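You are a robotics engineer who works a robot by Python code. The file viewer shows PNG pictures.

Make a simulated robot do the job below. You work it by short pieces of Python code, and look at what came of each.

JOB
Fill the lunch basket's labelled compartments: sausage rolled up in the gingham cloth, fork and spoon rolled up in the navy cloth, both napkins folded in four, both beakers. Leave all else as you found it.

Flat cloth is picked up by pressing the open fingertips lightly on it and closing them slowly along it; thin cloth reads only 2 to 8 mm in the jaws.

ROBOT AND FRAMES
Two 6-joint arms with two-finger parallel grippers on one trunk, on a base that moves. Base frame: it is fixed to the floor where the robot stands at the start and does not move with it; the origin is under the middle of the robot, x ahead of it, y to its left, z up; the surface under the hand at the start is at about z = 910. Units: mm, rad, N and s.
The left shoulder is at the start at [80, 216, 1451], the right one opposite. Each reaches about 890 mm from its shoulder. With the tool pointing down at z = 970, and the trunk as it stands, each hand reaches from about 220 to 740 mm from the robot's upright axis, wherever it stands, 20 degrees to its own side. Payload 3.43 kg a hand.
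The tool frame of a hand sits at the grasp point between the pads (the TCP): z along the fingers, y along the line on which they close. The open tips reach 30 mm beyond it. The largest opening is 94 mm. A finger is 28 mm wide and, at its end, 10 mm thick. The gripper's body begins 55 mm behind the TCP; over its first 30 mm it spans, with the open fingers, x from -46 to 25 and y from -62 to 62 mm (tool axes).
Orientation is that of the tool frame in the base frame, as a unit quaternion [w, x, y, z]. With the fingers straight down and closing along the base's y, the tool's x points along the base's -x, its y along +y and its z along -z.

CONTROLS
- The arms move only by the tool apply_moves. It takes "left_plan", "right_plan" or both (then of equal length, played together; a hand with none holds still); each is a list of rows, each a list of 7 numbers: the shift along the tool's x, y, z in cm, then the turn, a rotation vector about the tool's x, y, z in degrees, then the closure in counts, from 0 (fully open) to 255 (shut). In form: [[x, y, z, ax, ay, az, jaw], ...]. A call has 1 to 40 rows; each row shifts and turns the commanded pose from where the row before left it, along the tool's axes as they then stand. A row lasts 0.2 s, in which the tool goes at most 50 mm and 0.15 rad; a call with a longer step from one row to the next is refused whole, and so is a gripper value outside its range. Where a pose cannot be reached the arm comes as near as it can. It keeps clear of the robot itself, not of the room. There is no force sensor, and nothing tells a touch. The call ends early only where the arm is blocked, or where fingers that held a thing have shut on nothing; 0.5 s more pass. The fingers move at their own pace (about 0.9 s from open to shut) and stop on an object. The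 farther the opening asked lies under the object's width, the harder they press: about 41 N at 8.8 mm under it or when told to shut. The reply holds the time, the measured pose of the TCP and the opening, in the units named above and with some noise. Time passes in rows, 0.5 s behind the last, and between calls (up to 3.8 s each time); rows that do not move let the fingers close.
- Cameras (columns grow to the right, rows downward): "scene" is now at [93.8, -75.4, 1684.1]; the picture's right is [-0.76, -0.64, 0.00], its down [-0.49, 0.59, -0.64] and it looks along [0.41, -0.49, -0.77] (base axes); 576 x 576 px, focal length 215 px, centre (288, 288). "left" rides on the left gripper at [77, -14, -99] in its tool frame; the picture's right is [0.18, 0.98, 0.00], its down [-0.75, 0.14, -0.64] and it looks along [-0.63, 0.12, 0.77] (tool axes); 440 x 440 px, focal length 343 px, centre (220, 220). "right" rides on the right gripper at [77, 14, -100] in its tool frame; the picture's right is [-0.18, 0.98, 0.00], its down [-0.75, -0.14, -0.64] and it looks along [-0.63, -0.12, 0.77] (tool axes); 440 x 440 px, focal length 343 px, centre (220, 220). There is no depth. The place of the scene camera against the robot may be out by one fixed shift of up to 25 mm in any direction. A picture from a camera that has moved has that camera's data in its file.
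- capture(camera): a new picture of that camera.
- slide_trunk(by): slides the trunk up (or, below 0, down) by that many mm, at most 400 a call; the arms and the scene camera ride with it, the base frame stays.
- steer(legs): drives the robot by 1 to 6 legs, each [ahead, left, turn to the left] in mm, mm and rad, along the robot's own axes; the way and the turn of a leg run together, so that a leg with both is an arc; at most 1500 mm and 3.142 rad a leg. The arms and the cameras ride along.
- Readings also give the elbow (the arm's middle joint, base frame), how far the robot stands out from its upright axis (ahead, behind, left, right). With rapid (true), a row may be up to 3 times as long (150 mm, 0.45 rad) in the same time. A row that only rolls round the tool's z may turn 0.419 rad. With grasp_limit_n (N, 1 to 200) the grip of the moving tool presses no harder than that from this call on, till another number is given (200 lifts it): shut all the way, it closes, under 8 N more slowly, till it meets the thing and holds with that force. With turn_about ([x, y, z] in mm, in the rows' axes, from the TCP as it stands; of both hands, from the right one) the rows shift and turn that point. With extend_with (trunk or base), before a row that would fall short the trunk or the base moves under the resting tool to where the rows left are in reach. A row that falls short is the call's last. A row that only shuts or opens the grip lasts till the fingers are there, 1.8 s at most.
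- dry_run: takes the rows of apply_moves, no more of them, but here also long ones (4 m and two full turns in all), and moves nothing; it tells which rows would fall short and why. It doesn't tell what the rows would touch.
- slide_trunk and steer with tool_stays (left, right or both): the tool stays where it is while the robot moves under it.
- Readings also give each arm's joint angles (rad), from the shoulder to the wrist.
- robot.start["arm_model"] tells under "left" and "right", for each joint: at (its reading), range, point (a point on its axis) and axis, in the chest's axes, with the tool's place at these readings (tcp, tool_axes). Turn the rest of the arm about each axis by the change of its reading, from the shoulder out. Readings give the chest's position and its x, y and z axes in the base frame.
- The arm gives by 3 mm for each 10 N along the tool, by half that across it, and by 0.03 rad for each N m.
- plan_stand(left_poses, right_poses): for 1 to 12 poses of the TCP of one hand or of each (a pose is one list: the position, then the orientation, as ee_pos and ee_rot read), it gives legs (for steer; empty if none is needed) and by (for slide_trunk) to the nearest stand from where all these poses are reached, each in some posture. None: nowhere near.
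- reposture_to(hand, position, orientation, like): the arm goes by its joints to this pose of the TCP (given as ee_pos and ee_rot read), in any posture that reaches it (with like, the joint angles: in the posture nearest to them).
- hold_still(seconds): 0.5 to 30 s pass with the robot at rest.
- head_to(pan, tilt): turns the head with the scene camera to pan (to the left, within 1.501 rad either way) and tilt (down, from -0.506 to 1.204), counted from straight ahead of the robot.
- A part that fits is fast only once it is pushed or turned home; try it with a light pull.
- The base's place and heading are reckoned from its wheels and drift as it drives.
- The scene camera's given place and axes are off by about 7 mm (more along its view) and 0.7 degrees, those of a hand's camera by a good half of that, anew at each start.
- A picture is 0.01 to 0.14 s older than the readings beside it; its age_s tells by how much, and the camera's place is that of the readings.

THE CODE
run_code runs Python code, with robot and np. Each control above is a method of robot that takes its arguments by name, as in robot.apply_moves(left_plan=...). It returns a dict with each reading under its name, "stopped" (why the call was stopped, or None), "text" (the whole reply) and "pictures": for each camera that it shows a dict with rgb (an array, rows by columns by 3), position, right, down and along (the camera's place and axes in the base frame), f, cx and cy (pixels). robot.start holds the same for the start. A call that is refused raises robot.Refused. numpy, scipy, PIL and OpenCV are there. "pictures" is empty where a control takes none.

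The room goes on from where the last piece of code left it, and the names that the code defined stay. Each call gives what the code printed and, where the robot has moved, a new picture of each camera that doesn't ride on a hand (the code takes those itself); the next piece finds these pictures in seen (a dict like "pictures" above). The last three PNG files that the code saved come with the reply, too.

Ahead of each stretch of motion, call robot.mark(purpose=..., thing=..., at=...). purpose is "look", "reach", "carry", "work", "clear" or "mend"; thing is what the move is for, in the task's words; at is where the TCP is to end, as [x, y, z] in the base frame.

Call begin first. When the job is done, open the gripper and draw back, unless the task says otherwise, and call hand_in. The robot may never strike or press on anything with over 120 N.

Request:
begin()

```text
The code runs in /workdir/runs/start0.
time_s: 0.0
left_ee_pos: [648.3, -3.5, 1138.3]
left_ee_rot: [0.0, 0.0, 1.0, 0.0]
left_finger_gap: 94.0
left_joint angles: [-0.368, 0.881, 0.0, 1.105, 0.0, -1.986, 0.368]
left_elbow: [363.0, 107.0, 1250.0]
right_ee_pos: [391.7, -497.7, 999.5]
right_ee_rot: [0.0, 0.0, 1.0, 0.0]
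right_finger_gap: 94.0
right_joint angles: [0.737, 0.222, 0.0, 1.778, 0.0, -2.002, -0.737]
right_elbow: [166.0, -294.0, 1106.0]
trunk travel left (down, up): [-783.0, 57.0]
robot x, y, heading: [-0.5, -1.1, 0.001]
stands out: [700.0, 340.0, 310.0, 560.0]
chest position: [0.4, -0.2, 1451.2]
chest axes: [[1.0, 0.0, -0.0003], [0.0, 1.0, 0.0001], [0.0003, -0.0001, 1.0]]
head pan, tilt: [-0.871, 0.873]
at 0 s; pictures: scene
```

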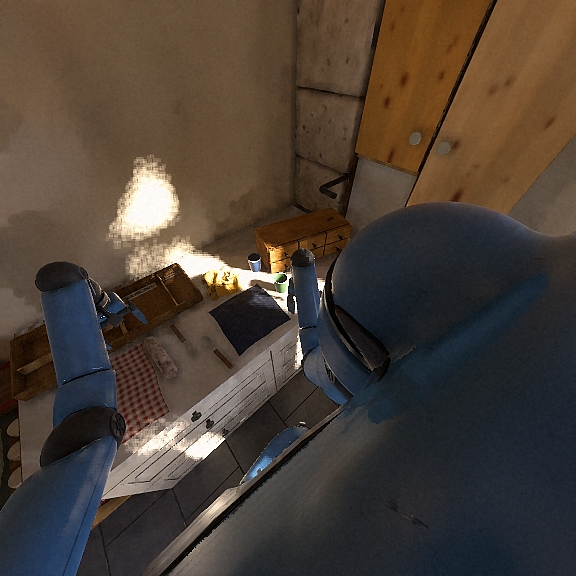

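```python
import numpy as np, json
from PIL import Image
s=robot.start
for k,v in s.items():
    if k not in('pictures',): print(k, v)
print(s['pictures'].keys())
for c in ['left','right','scene']:
    r=robot.capture(camera=c)
    p=r['pictures'][c]
    print({k:v for k,v in p.items() if k!='rgb'})
    Image.fromarray(p['rgb']).resize((1100,1100),Image.LANCZOS).save(f'{c}.png')
```

```text
stopped None
text time_s: 0.0
left_ee_pos: [648.3, -3.5, 1138.3]
left_ee_rot: [0.0, 0.0, 1.0, 0.0]
left_finger_gap: 94.0
left_joint angles: [-0.368, 0.881, 0.0, 1.105, 0.0, -1.986, 0.368]
left_elbow: [363.0, 107.0, 1250.0]
right_ee_pos: [391.7, -497.7, 999.5]
right_ee_rot: [0.0, 0.0, 1.0, 0.0]
right_finger_gap: 94.0
right_joint angles: [0.737, 0.222, 0.0, 1.778, 0.0, -2.002, -0.737]
right_elbow: [166.0, -294.0, 1106.0]
trunk travel left (down, up): [-783.0, 57.0]
robot x, y, heading: [-0.5, -1.1, 0.001]
stands out: [700.0, 340.0, 310.0, 560.0]
chest position: [0.4, -0.2, 1451.2]
chest axes: [[1.0, 0.0, -0.0003], [0.0, 1.0, 0.0001], [0.0003, -0.0001, 1.0]]
head pan, tilt: [-0.871, 0.873]
time_s 0.0
left_ee_pos [648.3, -3.5, 1138.3]
left_ee_rot [0.0, 0.0, 1.0, 0.0]
left_finger_gap 94.0
left_joint angles [-0.368, 0.881, 0.0, 1.105, 0.0, -1.986, 0.368]
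left_elbow [363.0, 107.0, 1250.0]
right_ee_pos [391.7, -497.7, 999.5]
right_ee_rot [0.0, 0.0, 1.0, 0.0]
right_finger_gap 94.0
right_joint angles [0.737, 0.222, 0.0, 1.778, 0.0, -2.002, -0.737]
right_elbow [166.0, -294.0, 1106.0]
trunk travel left (down, up) [-783.0, 57.0]
robot x, y, heading [-0.5, -1.1, 0.001]
stands out [700.0, 340.0, 310.0, 560.0]
chest position [0.4, -0.2, 1451.2]
chest axes [[1.0, 0.0, -0.0003], [0.0, 1.0, 0.0001], [0.0003, -0.0001, 1.0]]
head pan, tilt [-0.871, 0.873]
arm_model {'left': {'at': [-0.36809, 0.88157, 0.0, 1.1041, -0.00017, -1.98566, 0.36774], 'range': [[-1.8675, 1.8675], [-1.15192, 2.16421], [0.0, 0.0], [0.03491, 2.56563], [-2.86234, 2.86234], [-2.00713, 2.00713], [-3.00197, 3.00197]], 'point': [[79.6, 215.8, 102.1], [79.6, 215.8, 0.2], [157.9, 185.6, -68.9], [362.6, 106.7, -201.6], [463.3, 67.8, -194.5], [647.7, -3.3, -107.4], [647.7, -3.3, -177.4]], 'axis': [[-0.0003, 0.0001, 1.0], [-0.3598, -0.933, 0.0], [0.0, 0.0, 0.0], [-0.3598, -0.933, 0.0], [-0.8537, 0.3292, -0.4034], [-0.3598, -0.933, -0.0001], [-0.0004, 0.0, 1.0]], 'slides': [False, False, False, False, False, False, False], 'tcp': [647.7, -3.3, -312.4], 'tool_axes': [[-1.0, 0.0002, -0.0004], [0.0002, 1.0, 0.0], [0.0004, 0.0, -1.0]]}, 'right': {'at': [0.73566, 0.22253, 0.0, 1.77849, 0.0, -2.00137, -0.73601], 'range': [[-1.8675, 1.8675], [-1.15192, 2.16421], [0.0, 0.0], [0.03491, 2.56563], [-2.86234, 2.86234], [-2.00713, 2.00713], [-3.00197, 3.00197]], 'point': [[79.6, -215.5, 102.1], [79.6, -215.5, 0.3], [97.4, -231.6, -105.8], [165.8, -293.4, -345.1], [245.7, -365.7, -336.3], [391.2, -497.5, -246.2], [391.2, -497.4, -316.2]], 'axis': [[0.0003, -0.0001, -1.0], [-0.6711, -0.7413, -0.0001], [0.0, 0.0, 0.0], [-0.6711, -0.7413, -0.0001], [0.6737, -0.6099, 0.4173], [-0.6711, -0.7413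, 0.0], [0.0, 0.0001, -1.0]], 'slides': [False, False, False, False, False, False, False], 'tcp': [391.1, -497.4, -451.2], 'tool_axes': [[-1.0, -0.0003, 0.0], [-0.0003, 1.0, 0.0001], [0.0, 0.0001, -1.0]]}}
dict_keys(['scene', 'right', 'left'])
{'position': array([ 571.1,  -18.3, 1238.2]), 'right': array([-0.1843,  0.9828,  0.0016]), 'down': array([0.7541, 0.1404, 0.6416]), 'along': array([ 0.6304,  0.1195, -0.7671]), 'f': 343.3, 'cx': 220.0, 'cy': 220.0, 'age_s': 0.035}
{'position': array([ 314. , -482.9, 1099.3]), 'right': array([0.1834, 0.9831, 0.0013]), 'down': array([ 0.7545, -0.1416,  0.6408]), 'along': array([ 0.6301, -0.1166, -0.7677]), 'f': 343.3, 'cx': 220.0, 'cy': 220.0, 'age_s': 0.041}
{'position': array([  93.8,  -75.4, 1684.1]), 'right': array([-7.648e-01, -6.443e-01,  1.000e-04]), 'down': array([-0.4937,  0.5858, -0.6428]), 'along': array([ 0.4141, -0.4916, -0.7661]), 'f': 214.9, 'cx': 288.0, 'cy': 288.0, 'age_s': 0.047}
at 0 s; pictures: left.png, right.png, scene.png
```

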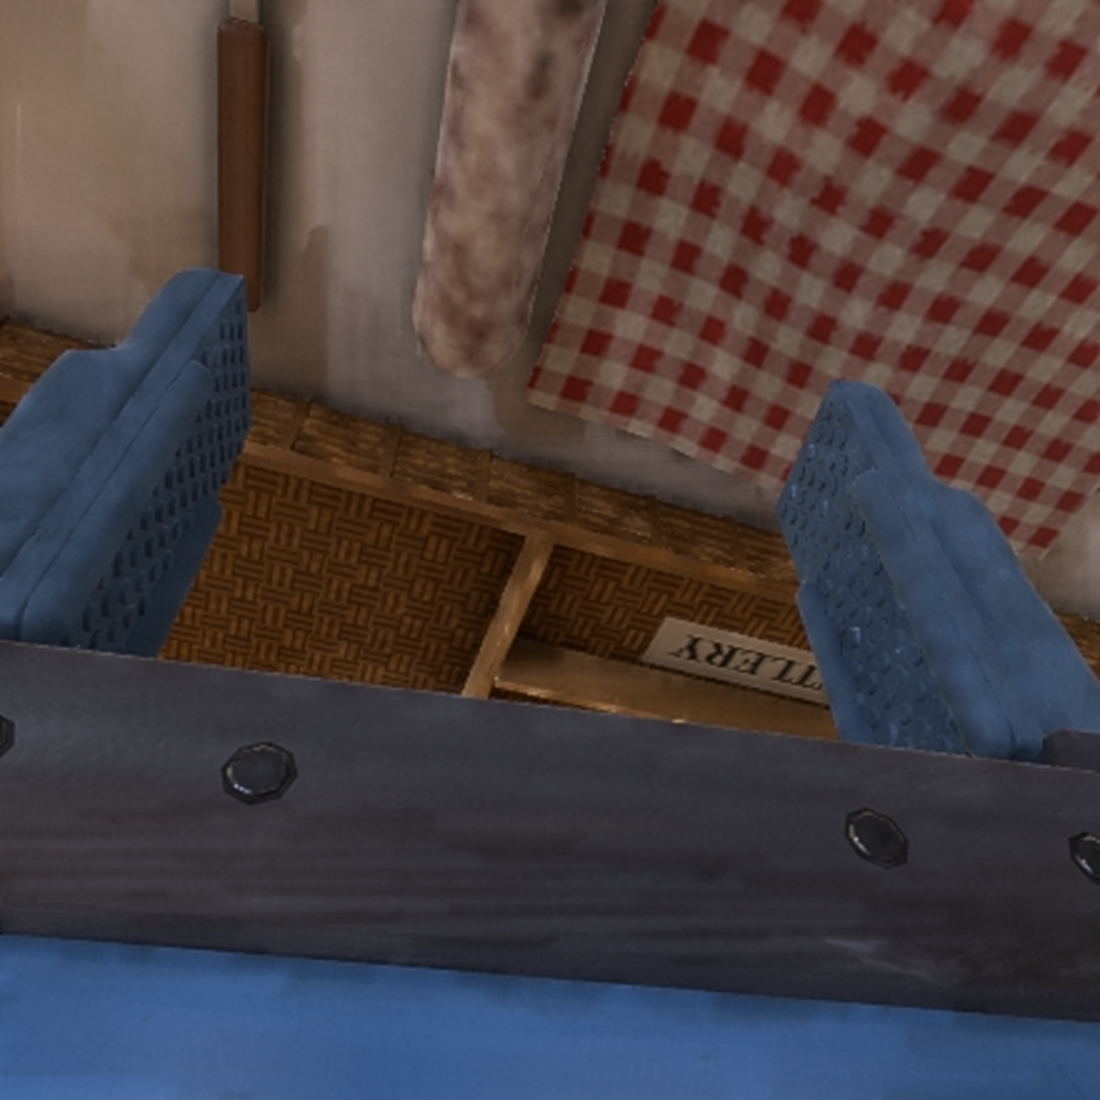

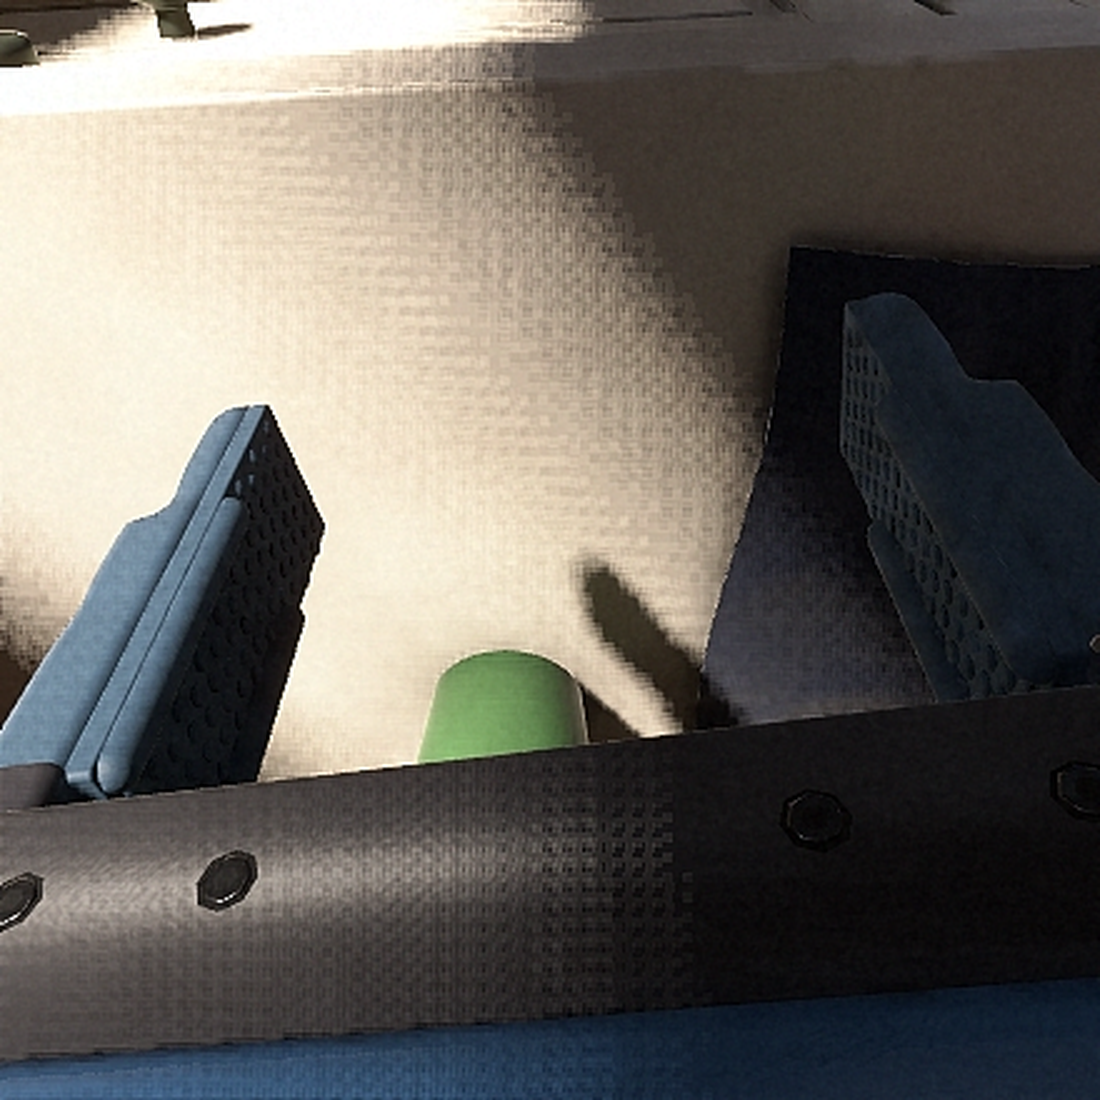

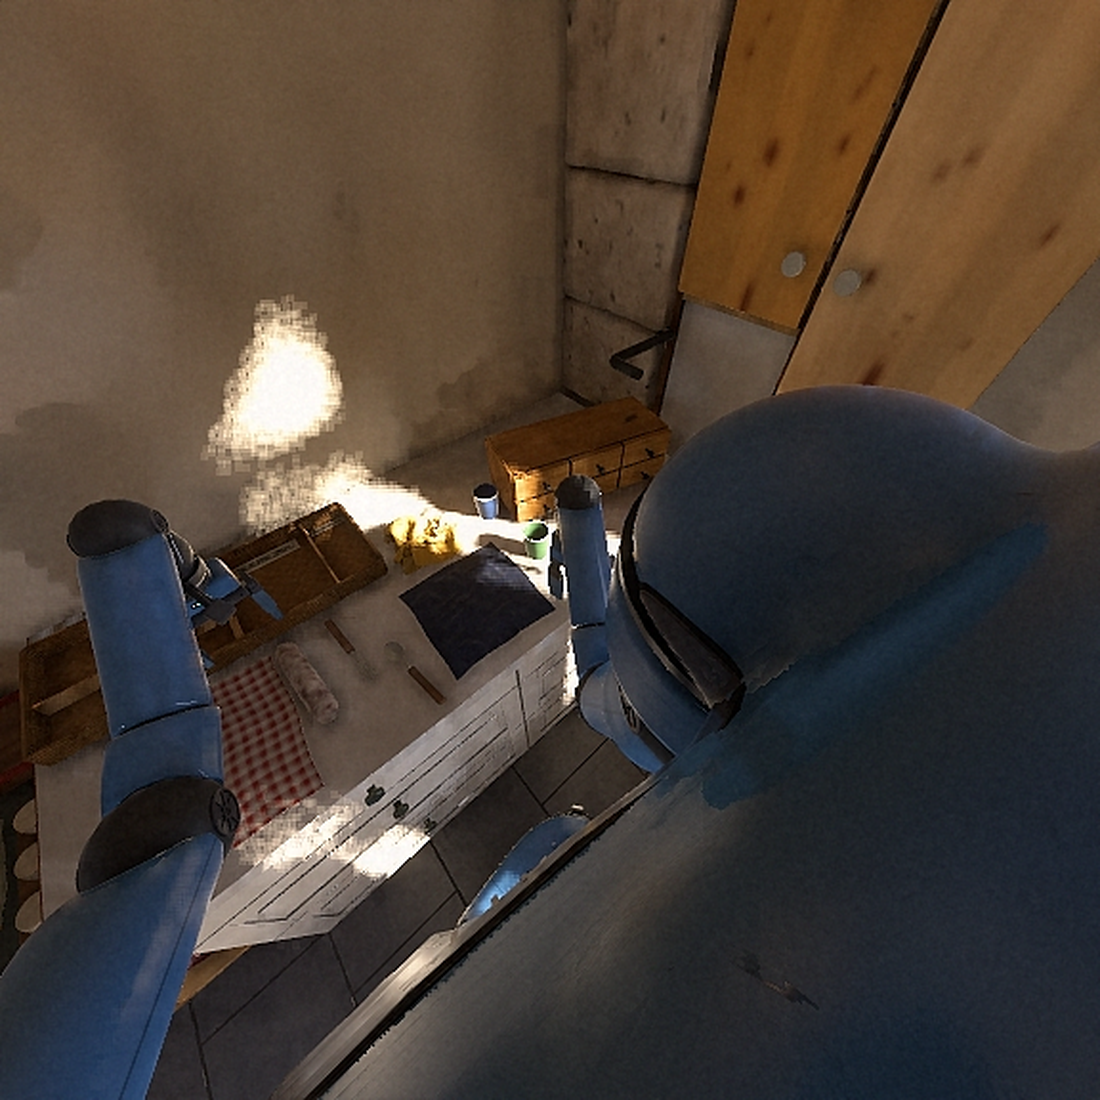

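```python
robot.mark(purpose="look", thing="lunch basket and the things on the counter", at=[648,-3,1138])
r=robot.head_to(pan=0.0,tilt=1.0)
print(r['text'])
def save(p,name,scale=2,box=None,gain=1.0,gamma=1.0):
    im=p['rgb']
    if gamma!=1 or gain!=1:
        im=(np.clip((im/255.*gain),0,1)**gamma*255).astype(np.uint8)
    im=Image.fromarray(im)
    if box: im=im.crop(box)
    im=im.resize((int(im.width*scale),int(im.height*scale)),Image.BICUBIC); im.save(name)
p=robot.capture(camera='scene')['pictures']['scene']
S0=p
print({k:v for k,v in p.items() if k!='rgb'})
save(p,'a.png',2,gamma=0.7)
```

```text
time_s: 1.6
left_ee_pos: [648.3, -3.5, 1138.3]
left_ee_rot: [0.0, 0.0, 1.0, 0.0]
left_finger_gap: 94.0
left_joint angles: [-0.368, 0.881, 0.0, 1.105, 0.0, -1.986, 0.368]
left_elbow: [363.0, 107.0, 1250.0]
right_ee_pos: [391.6, -497.7, 999.6]
right_ee_rot: [0.0, 0.0, 1.0, 0.0]
right_finger_gap: 94.0
right_joint angles: [0.737, 0.222, 0.0, 1.778, 0.0, -2.002, -0.737]
right_elbow: [166.0, -294.0, 1106.0]
trunk travel left (down, up): [-783.0, 57.0]
robot x, y, heading: [-0.5, -1.1, 0.001]
stands out: [700.0, 340.0, 310.0, 560.0]
chest position: [0.3, -0.2, 1451.2]
chest axes: [[1.0, 0.0, -0.0002], [0.0, 1.0, 0.0001], [0.0002, -0.0001, 1.0]]
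head pan, tilt: [0.0, 1.0]
{'position': array([ 1.1800e+02, -2.0000e-01,  1.6722e+03]), 'right': array([ 0.e+00, -1.e+00, -1.e-04]), 'down': array([-0.8416,  0.    , -0.5401]), 'along': array([ 5.401e-01,  1.000e-04, -8.416e-01]), 'f': 214.9, 'cx': 288.0, 'cy': 288.0, 'age_s': 0.027}
at 2 s; pictures: scene, a.png
```

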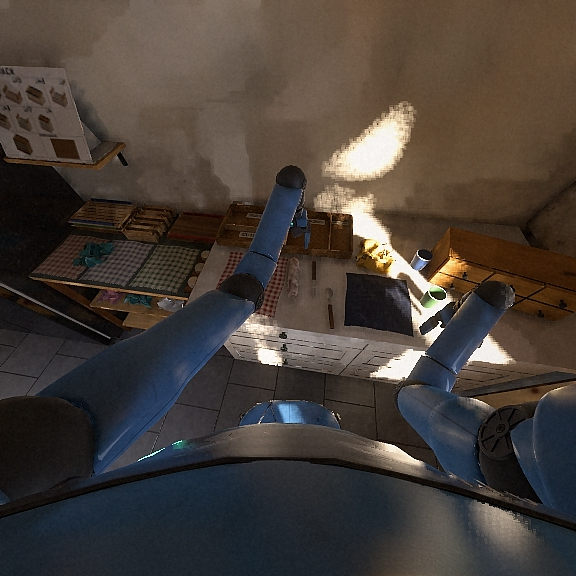

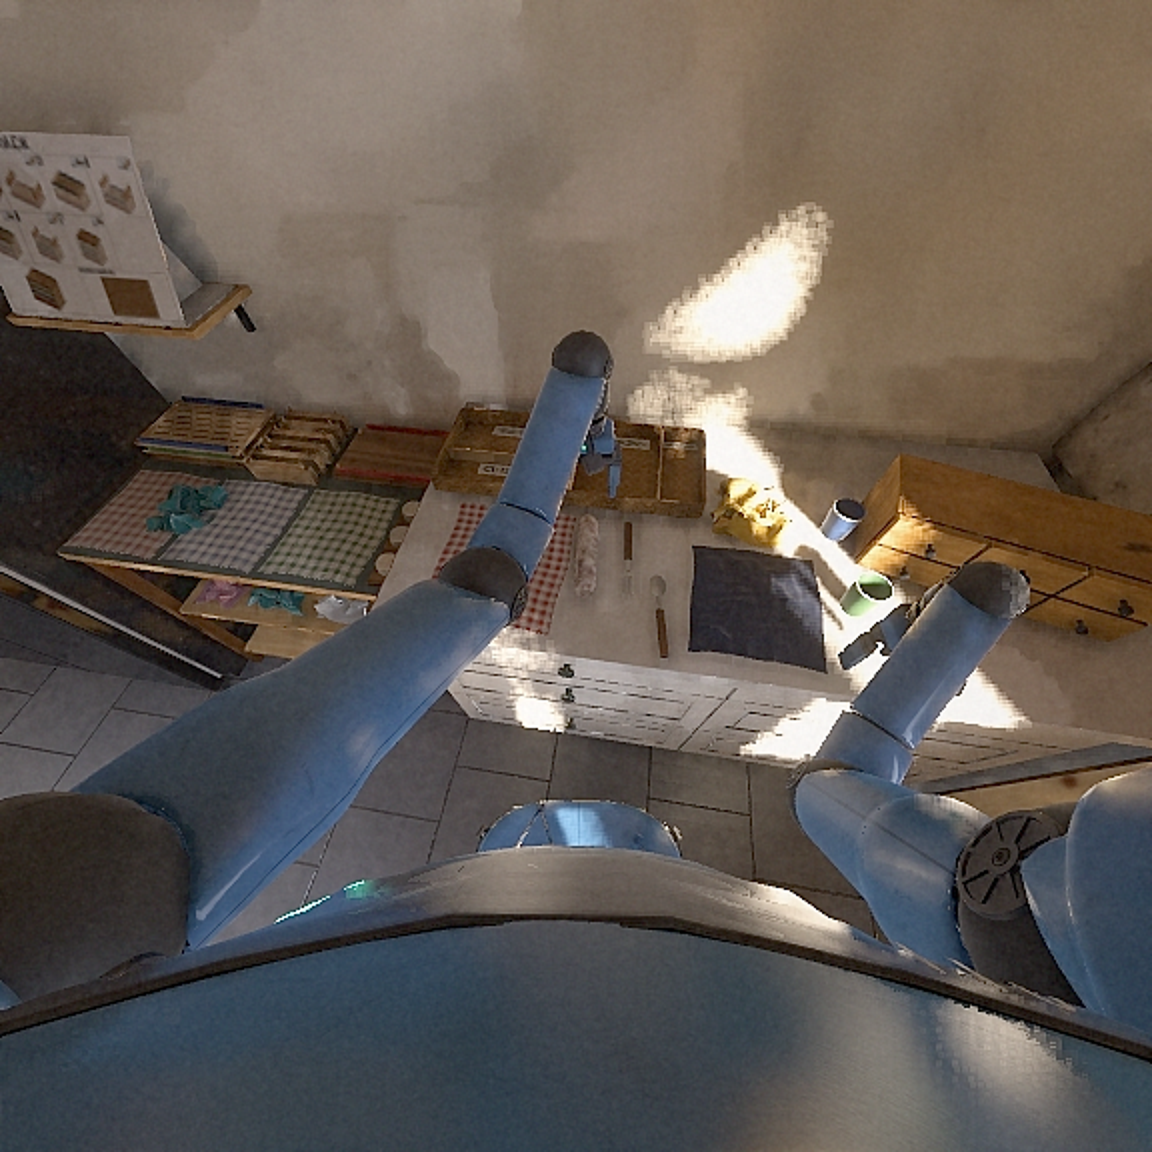

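```python
def avg(cam,n=6):
    ps=[robot.capture(camera=cam)['pictures'][cam] for _ in range(n)]
    p=dict(ps[-1]); p['rgb']=np.mean([q['rgb'].astype(float) for q in ps],0).round().astype(np.uint8)
    return p
S0=avg('scene',8)
save(S0,'a.png',5,box=(200,180,460,380),gamma=0.7)
save(S0,'b.png',5,box=(0,160,240,360),gamma=0.7)
save(S0,'c.png',8,box=(330,210,470,350),gamma=0.9)
print(robot.hold_still.__doc__)
```

```text
None
at 2 s; pictures: a.png, b.png, c.png
```

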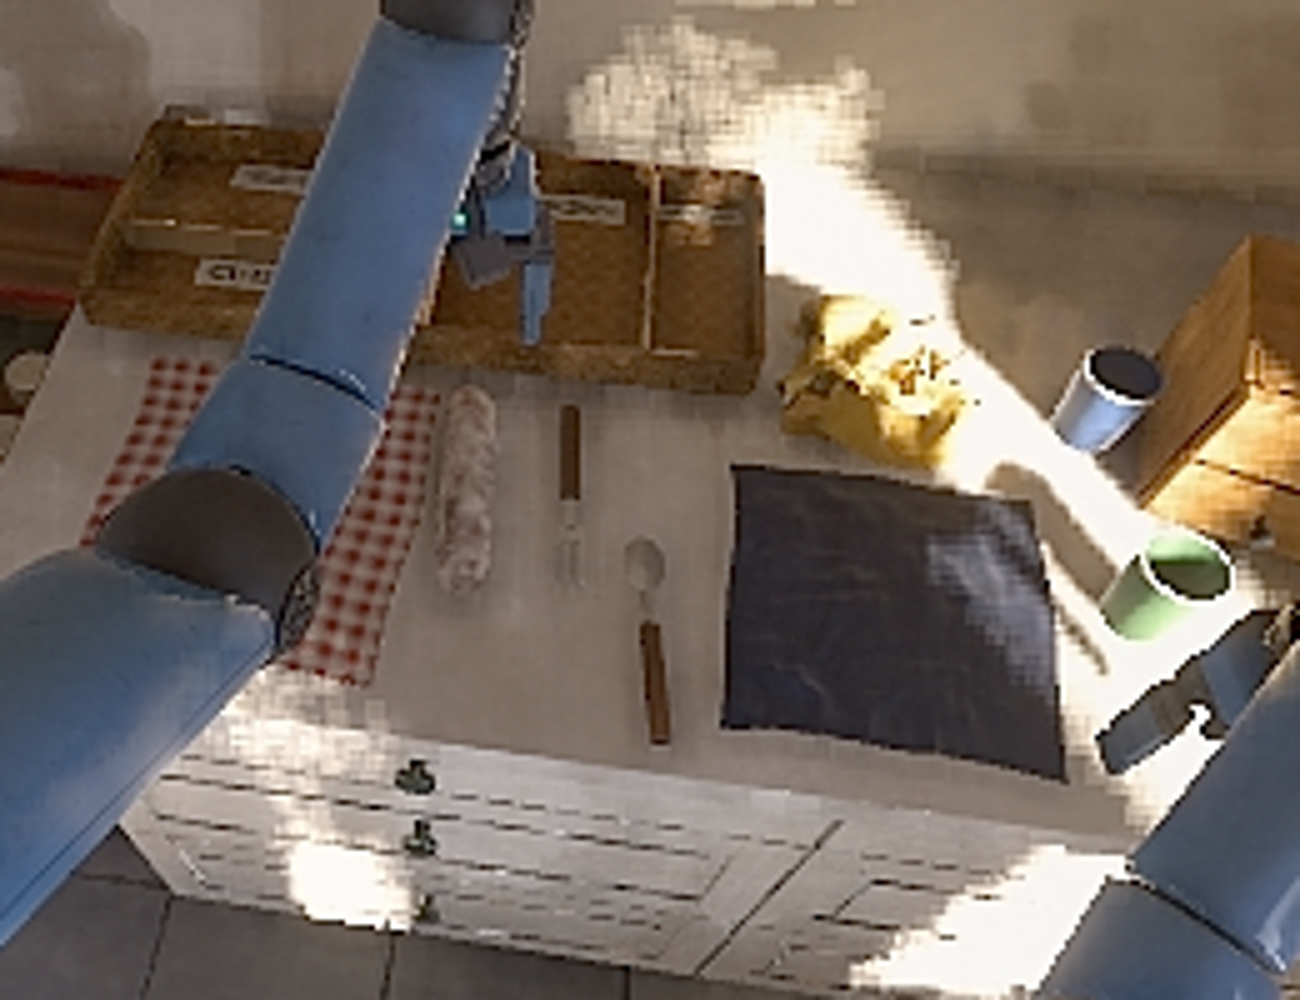

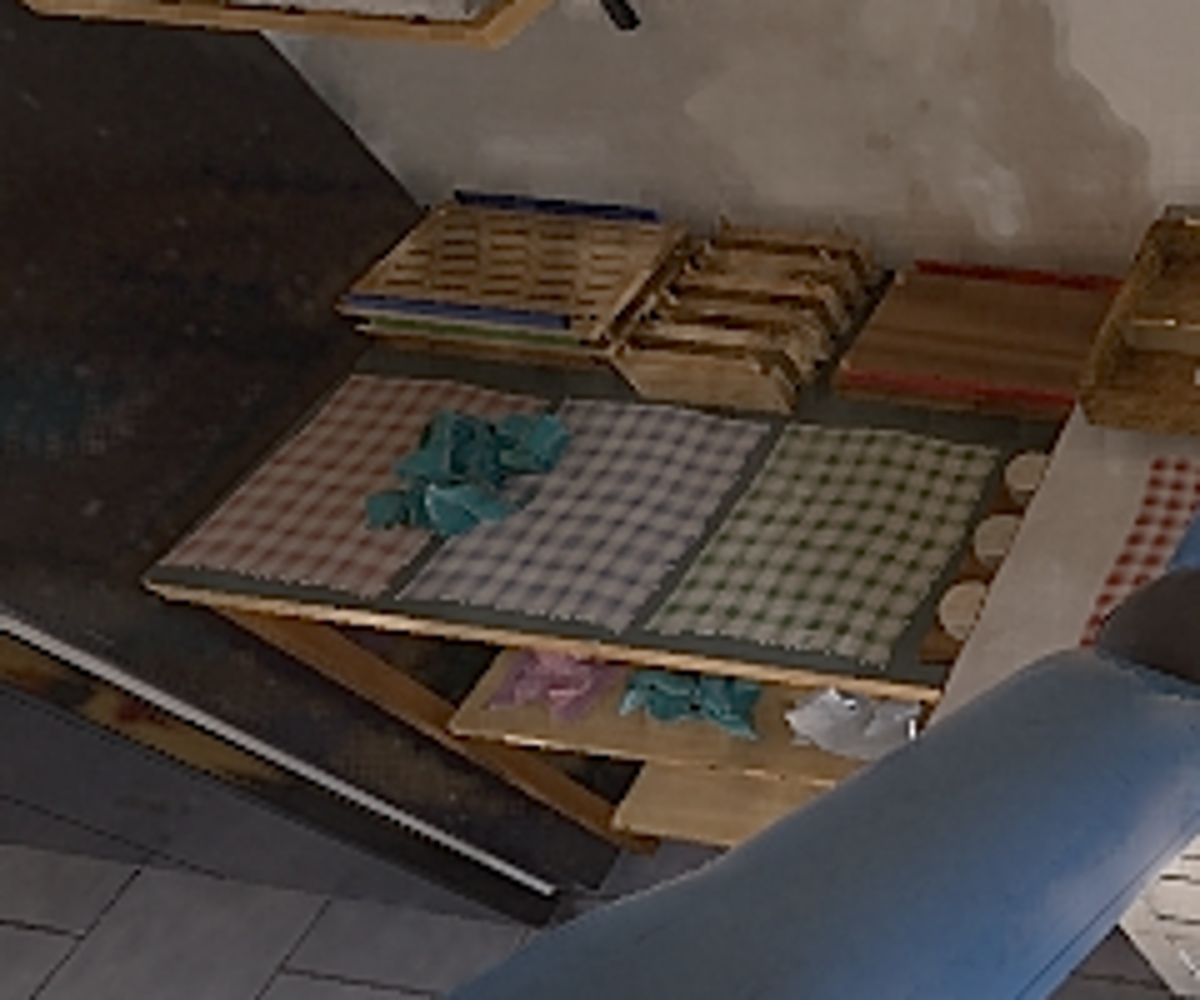

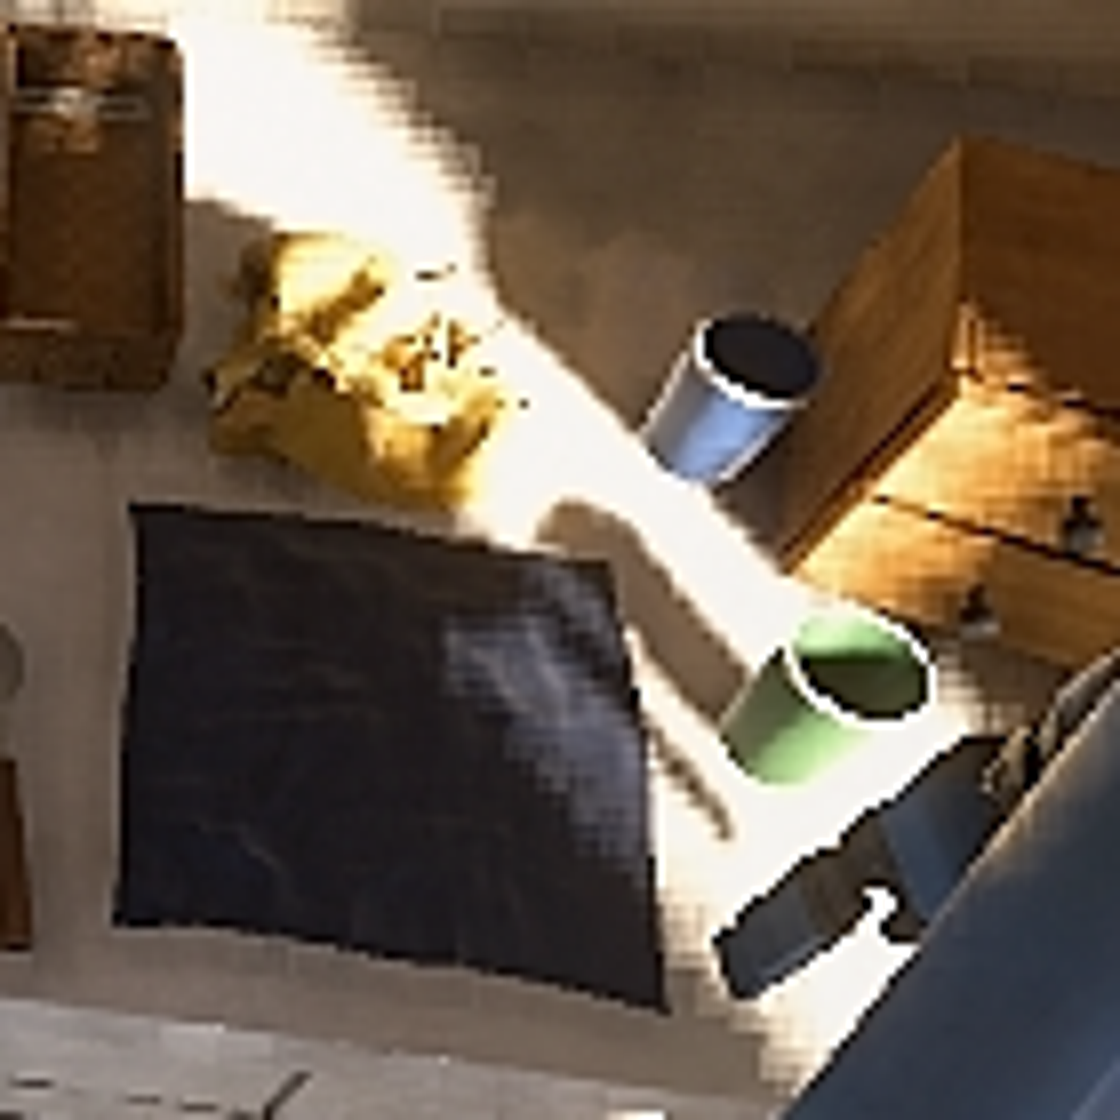

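```python
import cv2
from PIL import ImageDraw
from scipy.spatial.transform import Rotation as Rot
def ray(p,u,v):
    d=np.array(p['along'])+np.array(p['right'])*(u-p['cx'])/p['f']+np.array(p['down'])*(v-p['cy'])/p['f']
    return d/np.linalg.norm(d)
def onz(p,u,v,z):
    d=ray(p,u,v); o=np.array(p['position']); return o+d*(z-o[2])/d[2]
def proj(p,X):
    d=np.asarray(X,float)-np.array(p['position'])
    w=d@np.array(p['along'])
    return np.stack([p['cx']+p['f']*(d@np.array(p['right']))/w, p['cy']+p['f']*(d@np.array(p['down']))/w],-1)
def tri(obs):
    A=np.zeros((3,3));b=np.zeros(3)
    for p,u,v in obs:
        d=ray(p,u,v);M=np.eye(3)-np.outer(d,d);A+=M;b+=M@np.array(p['position'])
    X=np.linalg.solve(A,b)
    return X,[np.round(proj(p,X)-[u,v],1) for p,u,v in obs]
def top(p,name,xr,yr,z=910,s=1.5,gamma=0.75,gain=1,grid=50,marks=None):
    H=int((xr[1]-xr[0])*s);W=int((yr[1]-yr[0])*s)
    xs=xr[1]-(np.arange(H)+.5)/s; ys=yr[1]-(np.arange(W)+.5)/s
    X=np.stack([np.repeat(xs[:,None],W,1),np.repeat(ys[None],H,0),np.full((H,W),z)],-1)
    uv=proj(p,X).astype(np.float32)-0.5
    w=(X-np.array(p['position']))@np.array(p['along']); uv[w<1]=-10
    im=cv2.remap(p['rgb'],uv[...,0],uv[...,1],cv2.INTER_CUBIC)
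    im=(np.clip(im/255.*gain,0,1)**gamma*255).astype(np.uint8)
    I=Image.fromarray(im);d=ImageDraw.Draw(I,'RGBA')
    if grid:
        for x in range(int(np.ceil(xr[0]/grid))*grid,int(xr[1])+1,grid):
            r=(xr[1]-x)*s; d.line([(0,r),(W,r)],fill=(0,255,255,60)); d.text((2,r-11),str(x),fill=(0,255,255,255))
        for y in range(int(np.ceil(yr[0]/grid))*grid,int(yr[1])+1,grid):
            c=(yr[1]-y)*s; d.line([(c,0),(c,H)],fill=(0,255,255,60)); d.text((c+2,2),str(y),fill=(0,255,255,255))
    for m in (marks or []):
        c=(yr[1]-m[1])*s;r=(xr[1]-m[0])*s; d.ellipse([c-3,r-3,c+3,r+3],outline=(255,0,255,255))
    I.save(name); return im
top(S0,'a.png',(250,1000),(-750,400),s=1.3)
SA=s['pictures']['scene'] if isinstance(s,dict) else None
top(SA,'b.png',(250,1000),(-750,400),s=1.3)
L0=avg('left',4);R0=avg('right',4)
top(L0,'c.png',(400,950),(-250,300),s=2)
```

```text
at 2 s; pictures: a.png, b.png, c.png
```

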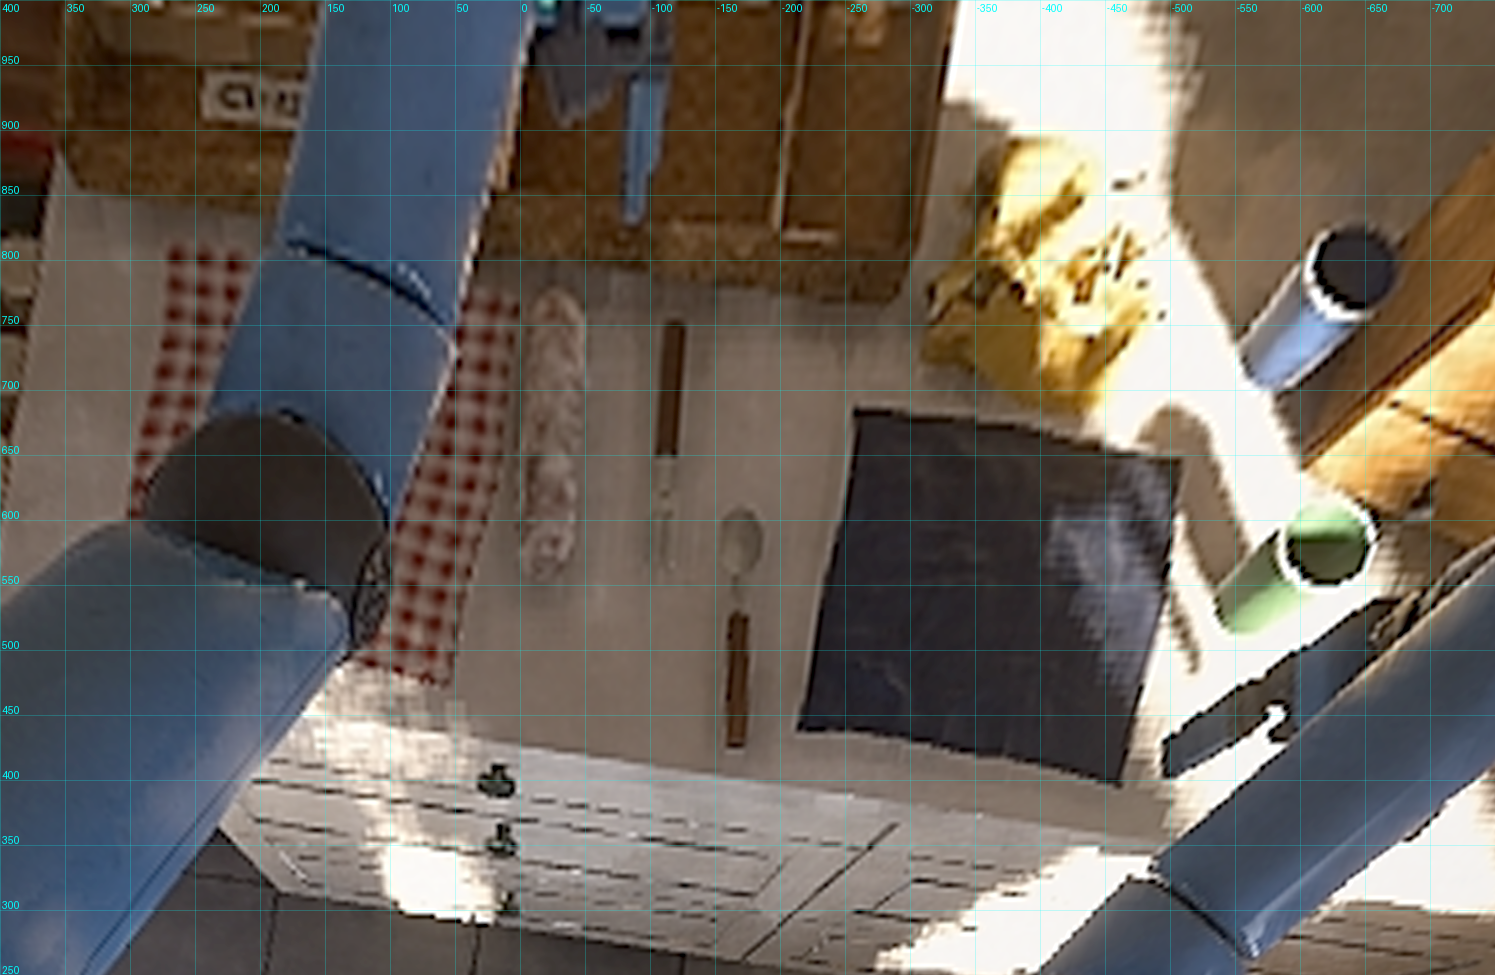

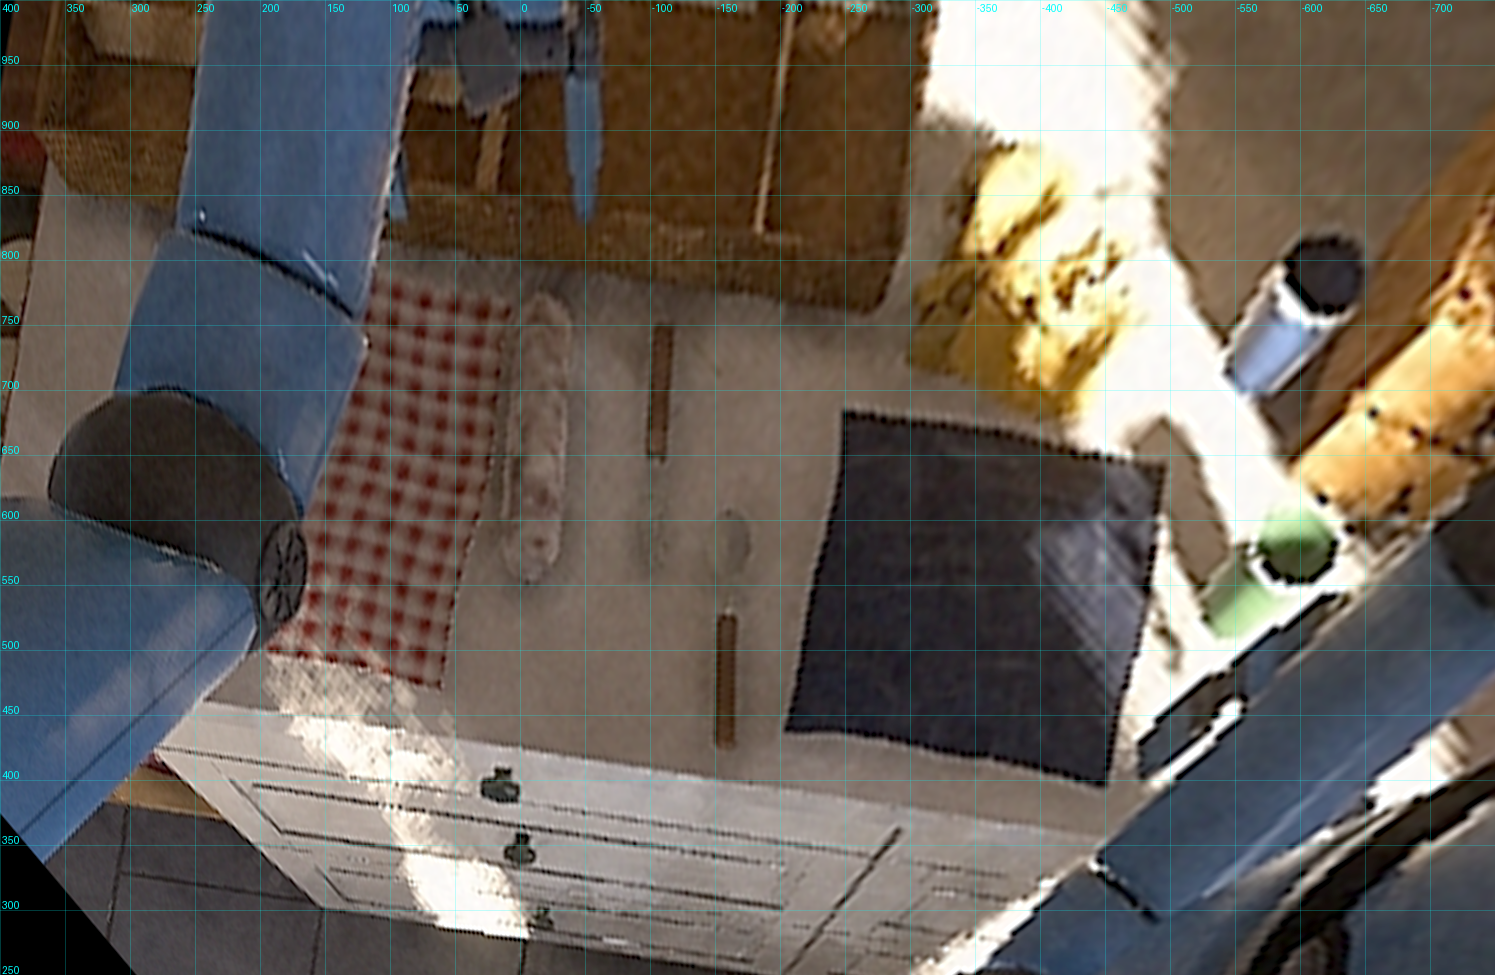

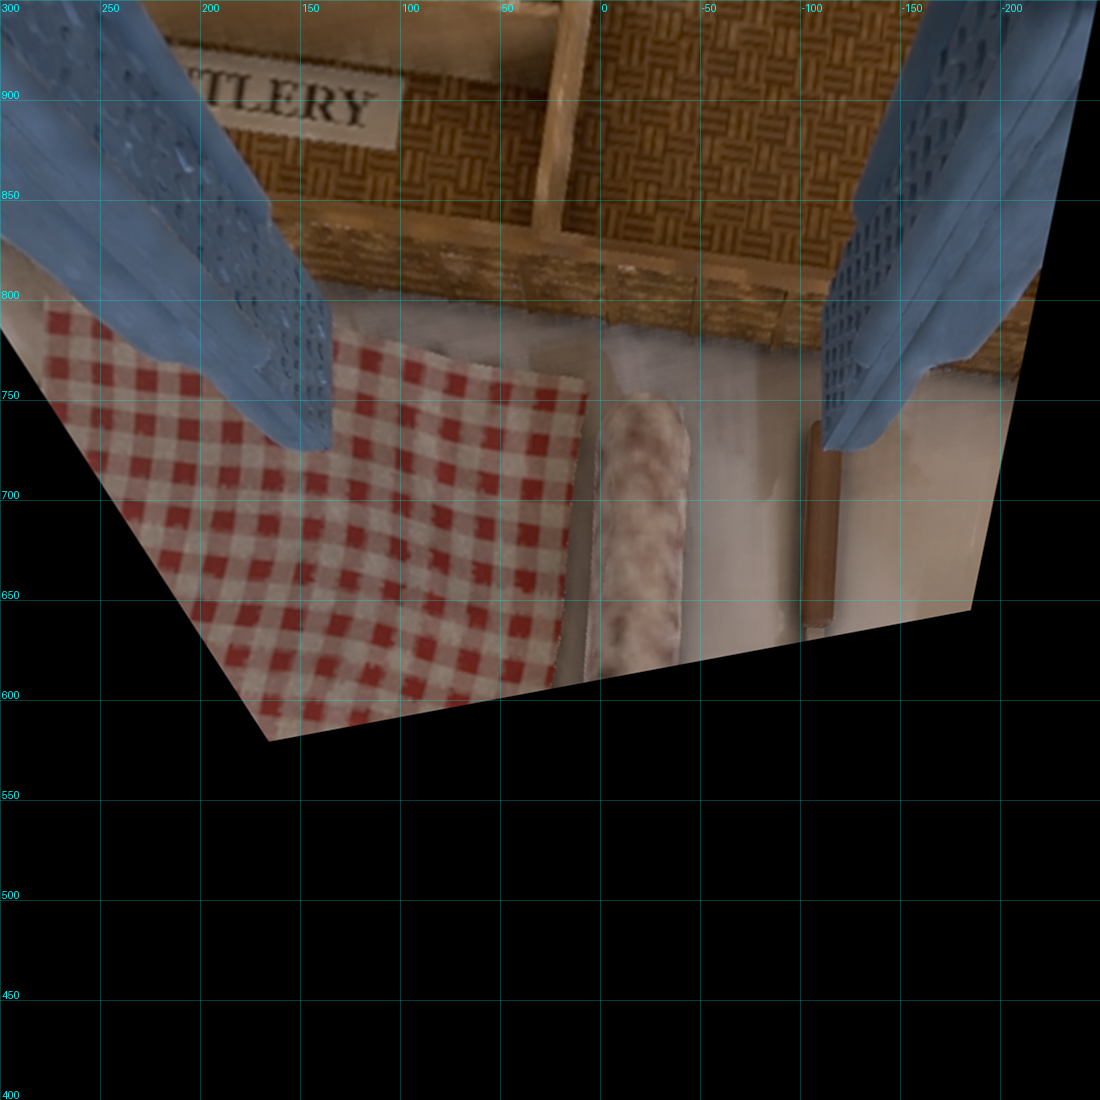

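```python
from scipy.optimize import least_squares
from scipy.spatial.transform import Slerp
from scipy.interpolate import PchipInterpolator
AM=robot.start['arm_model']
def fk(h,q,pts=False):
    m=AM[h];R=np.eye(3);t=np.zeros(3);P=[]
    for i in range(7):
        a=np.array(m['axis'][i]);p=np.array(m['point'][i])
        P.append(R@p+t)
        if i==2: continue
        Ri=Rot.from_rotvec(a/np.linalg.norm(a)*(q[i]-m['at'][i])).as_matrix()
        t=R@(p-Ri@p)+t; R=R@Ri
    T=R@np.array(m['tcp'])+t; A=R@np.array(m['tool_axes']).T
    return (T,A,P) if pts else (T,A)
ST={}
def upd(r):
    for k in r:
        if k not in('pictures','text'): ST[k]=r[k]
upd(robot.start)
def q2R(q): return Rot.from_quat([q[1],q[2],q[3],q[0]]).as_matrix()
def R2q(R):
    x=Rot.from_matrix(R).as_quat(); return [x[3],x[0],x[1],x[2]]
def Rz(d): return Rot.from_euler('z',d,degrees=True).as_matrix()
def Ry(d): return Rot.from_euler('y',d,degrees=True).as_matrix()
def Rx(d): return Rot.from_euler('x',d,degrees=True).as_matrix()
RD=np.diag([-1.,1,-1])
def ik(h,p,R,chest=None,q0=None):
    if chest is None: C=np.array(ST['chest position']);A=np.array(ST['chest axes']).T
    else: C=np.array(chest[:3],float);A=Rz(chest[3])
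    pl=A.T@(np.array(p)-C);Rl=A.T@R
    idx=[0,1,3,4,5,6];rg=np.array(AM[h]['range'])[idx]
    q0=np.array(ST[h+'_joint angles'] if q0 is None else q0)[idx]
    def full(x):
        q=np.zeros(7);q[idx]=x;return q
    def f(x):
        T,B=fk(h,full(x));return np.r_[T-pl,200*Rot.from_matrix(B@Rl.T).as_rotvec()]
    s_=least_squares(f,np.clip(q0,rg[:,0]+1e-3,rg[:,1]-1e-3),bounds=(rg[:,0],rg[:,1]))
    q=full(s_.x);P=fk(h,q,True)[2]
    return q,np.linalg.norm(s_.fun),A@P[3]+C
for h in('left','right'): print(fk(h,ST[h+'_joint angles']))
# reach map, robot-relative
for zc in (1451,1350,1508):
  for tilt in(0,30):
    out=[]
    for x in(250,300,350,450,550,600,650,700,750,800,850):
        q,e,el=ik('left',[x,100,940],Ry(-tilt)@Rz(-90)@RD,chest=[0,0,zc,0])
        out.append(f"{x}:{'ok' if e<1 else int(e)}/{q[5]:.1f}/{el[2]:.0f}")
    print(zc,tilt,out)
# counter edge
for uv in [(243,325.5),(300,333),(380,343.5),(420,347)]:
    print(onz(S0,*uv,910))
```

```text
(array([ 647.56993653,   -3.22532797, -312.47200905]), array([[-1.00000004e+00, -8.14053420e-05,  3.34710316e-04],
       [-8.14527533e-05,  1.00000001e+00, -1.41538224e-04],
       [-3.34698796e-04, -1.41645470e-04, -1.00000001e+00]]))
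(array([ 390.41065331, -497.53430405, -451.57129742]), array([[-9.99999298e-01,  5.06973554e-05, -1.22145183e-03],
       [ 4.92200834e-05,  9.99999317e-01,  1.20940914e-03],
       [ 1.22154230e-03,  1.20934817e-03, -9.99998528e-01]]))
1451 0 ['250:ok/-1.8/1104', '300:ok/-1.9/1093', '350:ok/-1.9/1087', '450:ok/-1.8/1094', '550:ok/-1.7/1127', '600:ok/-1.7/1156', '650:ok/-1.5/1204', '700:12/-1.2/1290', '750:46/-1.1/1295', '800:80/-1.0/1299', '850:116/-0.9/1302']
1451 30 ['250:ok/-1.4/1137', '300:ok/-1.3/1121', '350:ok/-1.3/1106', '450:ok/-1.3/1088', '550:ok/-1.3/1093', '600:ok/-1.2/1105', '650:ok/-1.2/1125', '700:ok/-1.1/1156', '750:ok/-0.9/1211', '800:24/-0.6/1276', '850:63/-0.6/1281']
1350 0 ['250:22/-2.0/1003', '300:28/-2.0/992', '350:31/-2.0/987', '450:27/-2.0/994', '550:6/-2.0/1034', '600:ok/-1.9/1063', '650:ok/-1.8/1101', '700:ok/-1.6/1162', '750:19/-1.3/1243', '800:53/-1.2/1245', '850:88/-1.1/1247']
1350 30 ['250:ok/-1.7/1030', '300:ok/-1.6/1013', '350:ok/-1.6/998', '450:ok/-1.6/986', '550:ok/-1.6/997', '600:ok/-1.5/1011', '650:ok/-1.5/1030', '700:ok/-1.4/1057', '750:ok/-1.2/1096', '800:ok/-1.0/1162', '850:27/-0.8/1227']
1508 0 ['250:ok/-1.6/1162', '300:ok/-1.7/1151', '350:ok/-1.7/1145', '450:ok/-1.7/1150', '550:ok/-1.6/1185', '600:ok/-1.5/1220', '650:1/-1.1/1315', '700:33/-1.0/1321', '750:66/-1.0/1327', '800:101/-0.9/1331', '850:137/-0.8/1336']
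1508 30 ['250:ok/-1.2/1190', '300:ok/-1.1/1176', '350:ok/-1.1/1162', '450:ok/-1.1/1145', '550:ok/-1.1/1150', '600:ok/-1.0/1163', '650:ok/-1.0/1186', '700:ok/-0.8/1225', '750:13/-0.6/1302', '800:51/-0.5/1309', '850:90/-0.5/1315']
[438.28193692 170.43067452 910.        ]
[408.50006389 -44.7007496  910.        ]
[ 368.73061404 -332.70092081  910.        ]
[ 355.9444835 -473.0519392  910.       ]
at 2 s; pictures: none, as the robot has not moved
```

```python
from scipy.interpolate import CubicHermiteSpline
CY=-8.0
RC=Rz(CY)
def W(u,v,z): return RC@np.array([u,v,z],float)
def UV(p): return RC.T@np.array(p,float)
def ori(yaw=0,tilt=0,side=0,c=None): return Rz(CY if c is None else c)@Ry(-tilt)@Rx(side)@Rz(yaw)@RD
CMD={h:[np.array(ST[h+'_ee_pos'],float),q2R(ST[h+'_ee_rot']),94.0] for h in('left','right')}
def jaw(g): return float(np.clip(round(255*(1-g/94.0)),0,255))
def sync(h):
    CMD[h][0]=np.array(ST[h+'_ee_pos'],float);CMD[h][1]=q2R(ST[h+'_ee_rot'])
def spline(t,Y,tt):
    Y=np.array(Y,float)
    if len(t)>2: d=PchipInterpolator(t,Y,axis=0).derivative()(t)
    else: d=np.zeros_like(Y)
    sl0=(Y[1]-Y[0])/(t[1]-t[0]);sl1=(Y[-1]-Y[-2])/(t[-1]-t[-2])
    d[0]=0.4*sl0;d[-1]=0.4*sl1
    return CubicHermiteSpline(t,Y,d,axis=0)(tt)
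def build(plans,v=36,w=0.11,n=None):
    # plans: {hand:[(pos,R,gap),...]} same number of waypoints
    K=len(next(iter(plans.values())))
    full={}
    for h,wp in plans.items():
        cur=list(CMD[h]);L=[tuple(cur)]
        for a in wp:
            a=list(a)+[None]*(3-len(a))
            cur=[np.array(a[0],float) if a[0] is not None else cur[0],a[1] if a[1] is not None else cur[1],a[2] if a[2] is not None else cur[2]]
            L.append(tuple(cur))
        full[h]=L
    vs=v if hasattr(v,'__len__') else [v]*K
    base=[]
    for k in range(K):
        m=1e-3
        for L in full.values():
            m=max(m,np.linalg.norm(L[k+1][0]-L[k][0])/vs[k],Rot.from_matrix(L[k][1].T@L[k+1][1]).magnitude()/w)
        base.append(m)
    sc=1.0
    while True:
        ns=[max(1,int(np.ceil(b*sc-1e-6)),(n[k] or 0) if n else 0) for k,b in enumerate(base)]
        t=np.r_[0,np.cumsum(ns)];tt=np.arange(t[-1]+1);out={};ok=True
        for h,L in full.items():
            P=spline(t,[a[0] for a in L],tt)
            ang=np.r_[0,np.cumsum([Rot.from_matrix(L[k][1].T@L[k+1][1]).magnitude()+1e-6 for k in range(K)])]
            Rs=Slerp(ang,Rot.from_matrix([a[1] for a in L]))(np.clip(spline(t,ang,tt),0,ang[-1])).as_matrix()
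            G=np.interp(tt,t,[a[2] for a in L])
            rows=[]
            for i in range(1,len(tt)):
                d=Rs[i-1].T@(P[i]-P[i-1]);rv=Rot.from_matrix(Rs[i-1].T@Rs[i]).as_rotvec()
                if np.linalg.norm(d)>49 or np.linalg.norm(rv)>0.147: ok=False
                rows.append([*map(float,d/10),*map(float,np.degrees(rv)),jaw(G[i])])
            out[h]=(rows,L[-1],P,Rs)
        if ok: return out
        sc*=1.08
def show():
    for h in('left','right'):
        p=np.array(ST[h+'_ee_pos']);R=q2R(ST[h+'_ee_rot'])
        print(h,'uvz',UV(p).round(1),'err',(RC.T@(p-CMD[h][0])).round(1),'rot err',np.degrees(Rot.from_matrix(R@CMD[h][1].T).as_rotvec()).round(1),'gap',ST[h+'_finger_gap'],'q',np.round(ST[h+'_joint angles'],2))
def move(left=None,right=None,v=36,w=0.11,n=None,dry=False,quiet=False,**kw):
    plans={h:x for h,x in(('left',left),('right',right)) if x}
    o=build(plans,v,w,n)
    N=len(next(iter(o.values()))[0])
    if dry:
        r=robot.dry_run(**{h+'_plan':o[h][0][:40] for h in o}); print(N,'rows;',r['text']); return r
    for i in range(0,N,40):
        r=robot.apply_moves(**{h+'_plan':o[h][0][i:i+40] for h in o},**kw); upd(r)
        if r['stopped']: break
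    for h in o: CMD[h]=list(o[h][1])
    if r['stopped']:
        print('STOPPED',r['stopped']); print(r['text'])
        show()
        for h in o: sync(h)
    if not quiet: print(N,'rows t=',ST['time_s']); show()
    return r
def mark(purpose,thing,at): robot.mark(purpose=purpose,thing=thing,at=[float(x) for x in at])
Lp=[([470,200,1120],ori(-90,c=0))]
Rp=[([392,-490,1060],None),([450,-380,1150],ori(0,18,c=0))]
Lp=[([600,50,1135],ori(-25,c=0))]+Lp
r=move(Lp,Rp,dry=True)
```

```text
15 rows; left hand would fall short: row 2, 3, 4, 5, 6, 7, 8, 9, 10, 11, 12, 13, 14, 15 (row 2: joint 5 at its end (1 is at the shoulder); short by 20.0 mm and 0.122 rad; no clear posture reaches the last pose from here; it does with the base -200.0 mm ahead and 0.0 to the left; it does with the tool turned by [0.0, -0.524, 0.0] rad about the base axes; with extend_with the robot looks for a place from which the rows are in reach)
right hand would fall short: row 1, 2, 3, 4, 5, 6, 7 (row 1: joint 5 at its end (1 is at the shoulder); short by 7.0 mm and 0.0 rad; no clear posture reaches the last pose from here; it does with the base -141.0 mm ahead and 141.0 to the left; it does with the tool turned by [0.0, -0.262, 0.0] rad about the base axes; with extend_with the robot looks for a place from which the rows are in reach)
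at 2 s; pictures: scene
```

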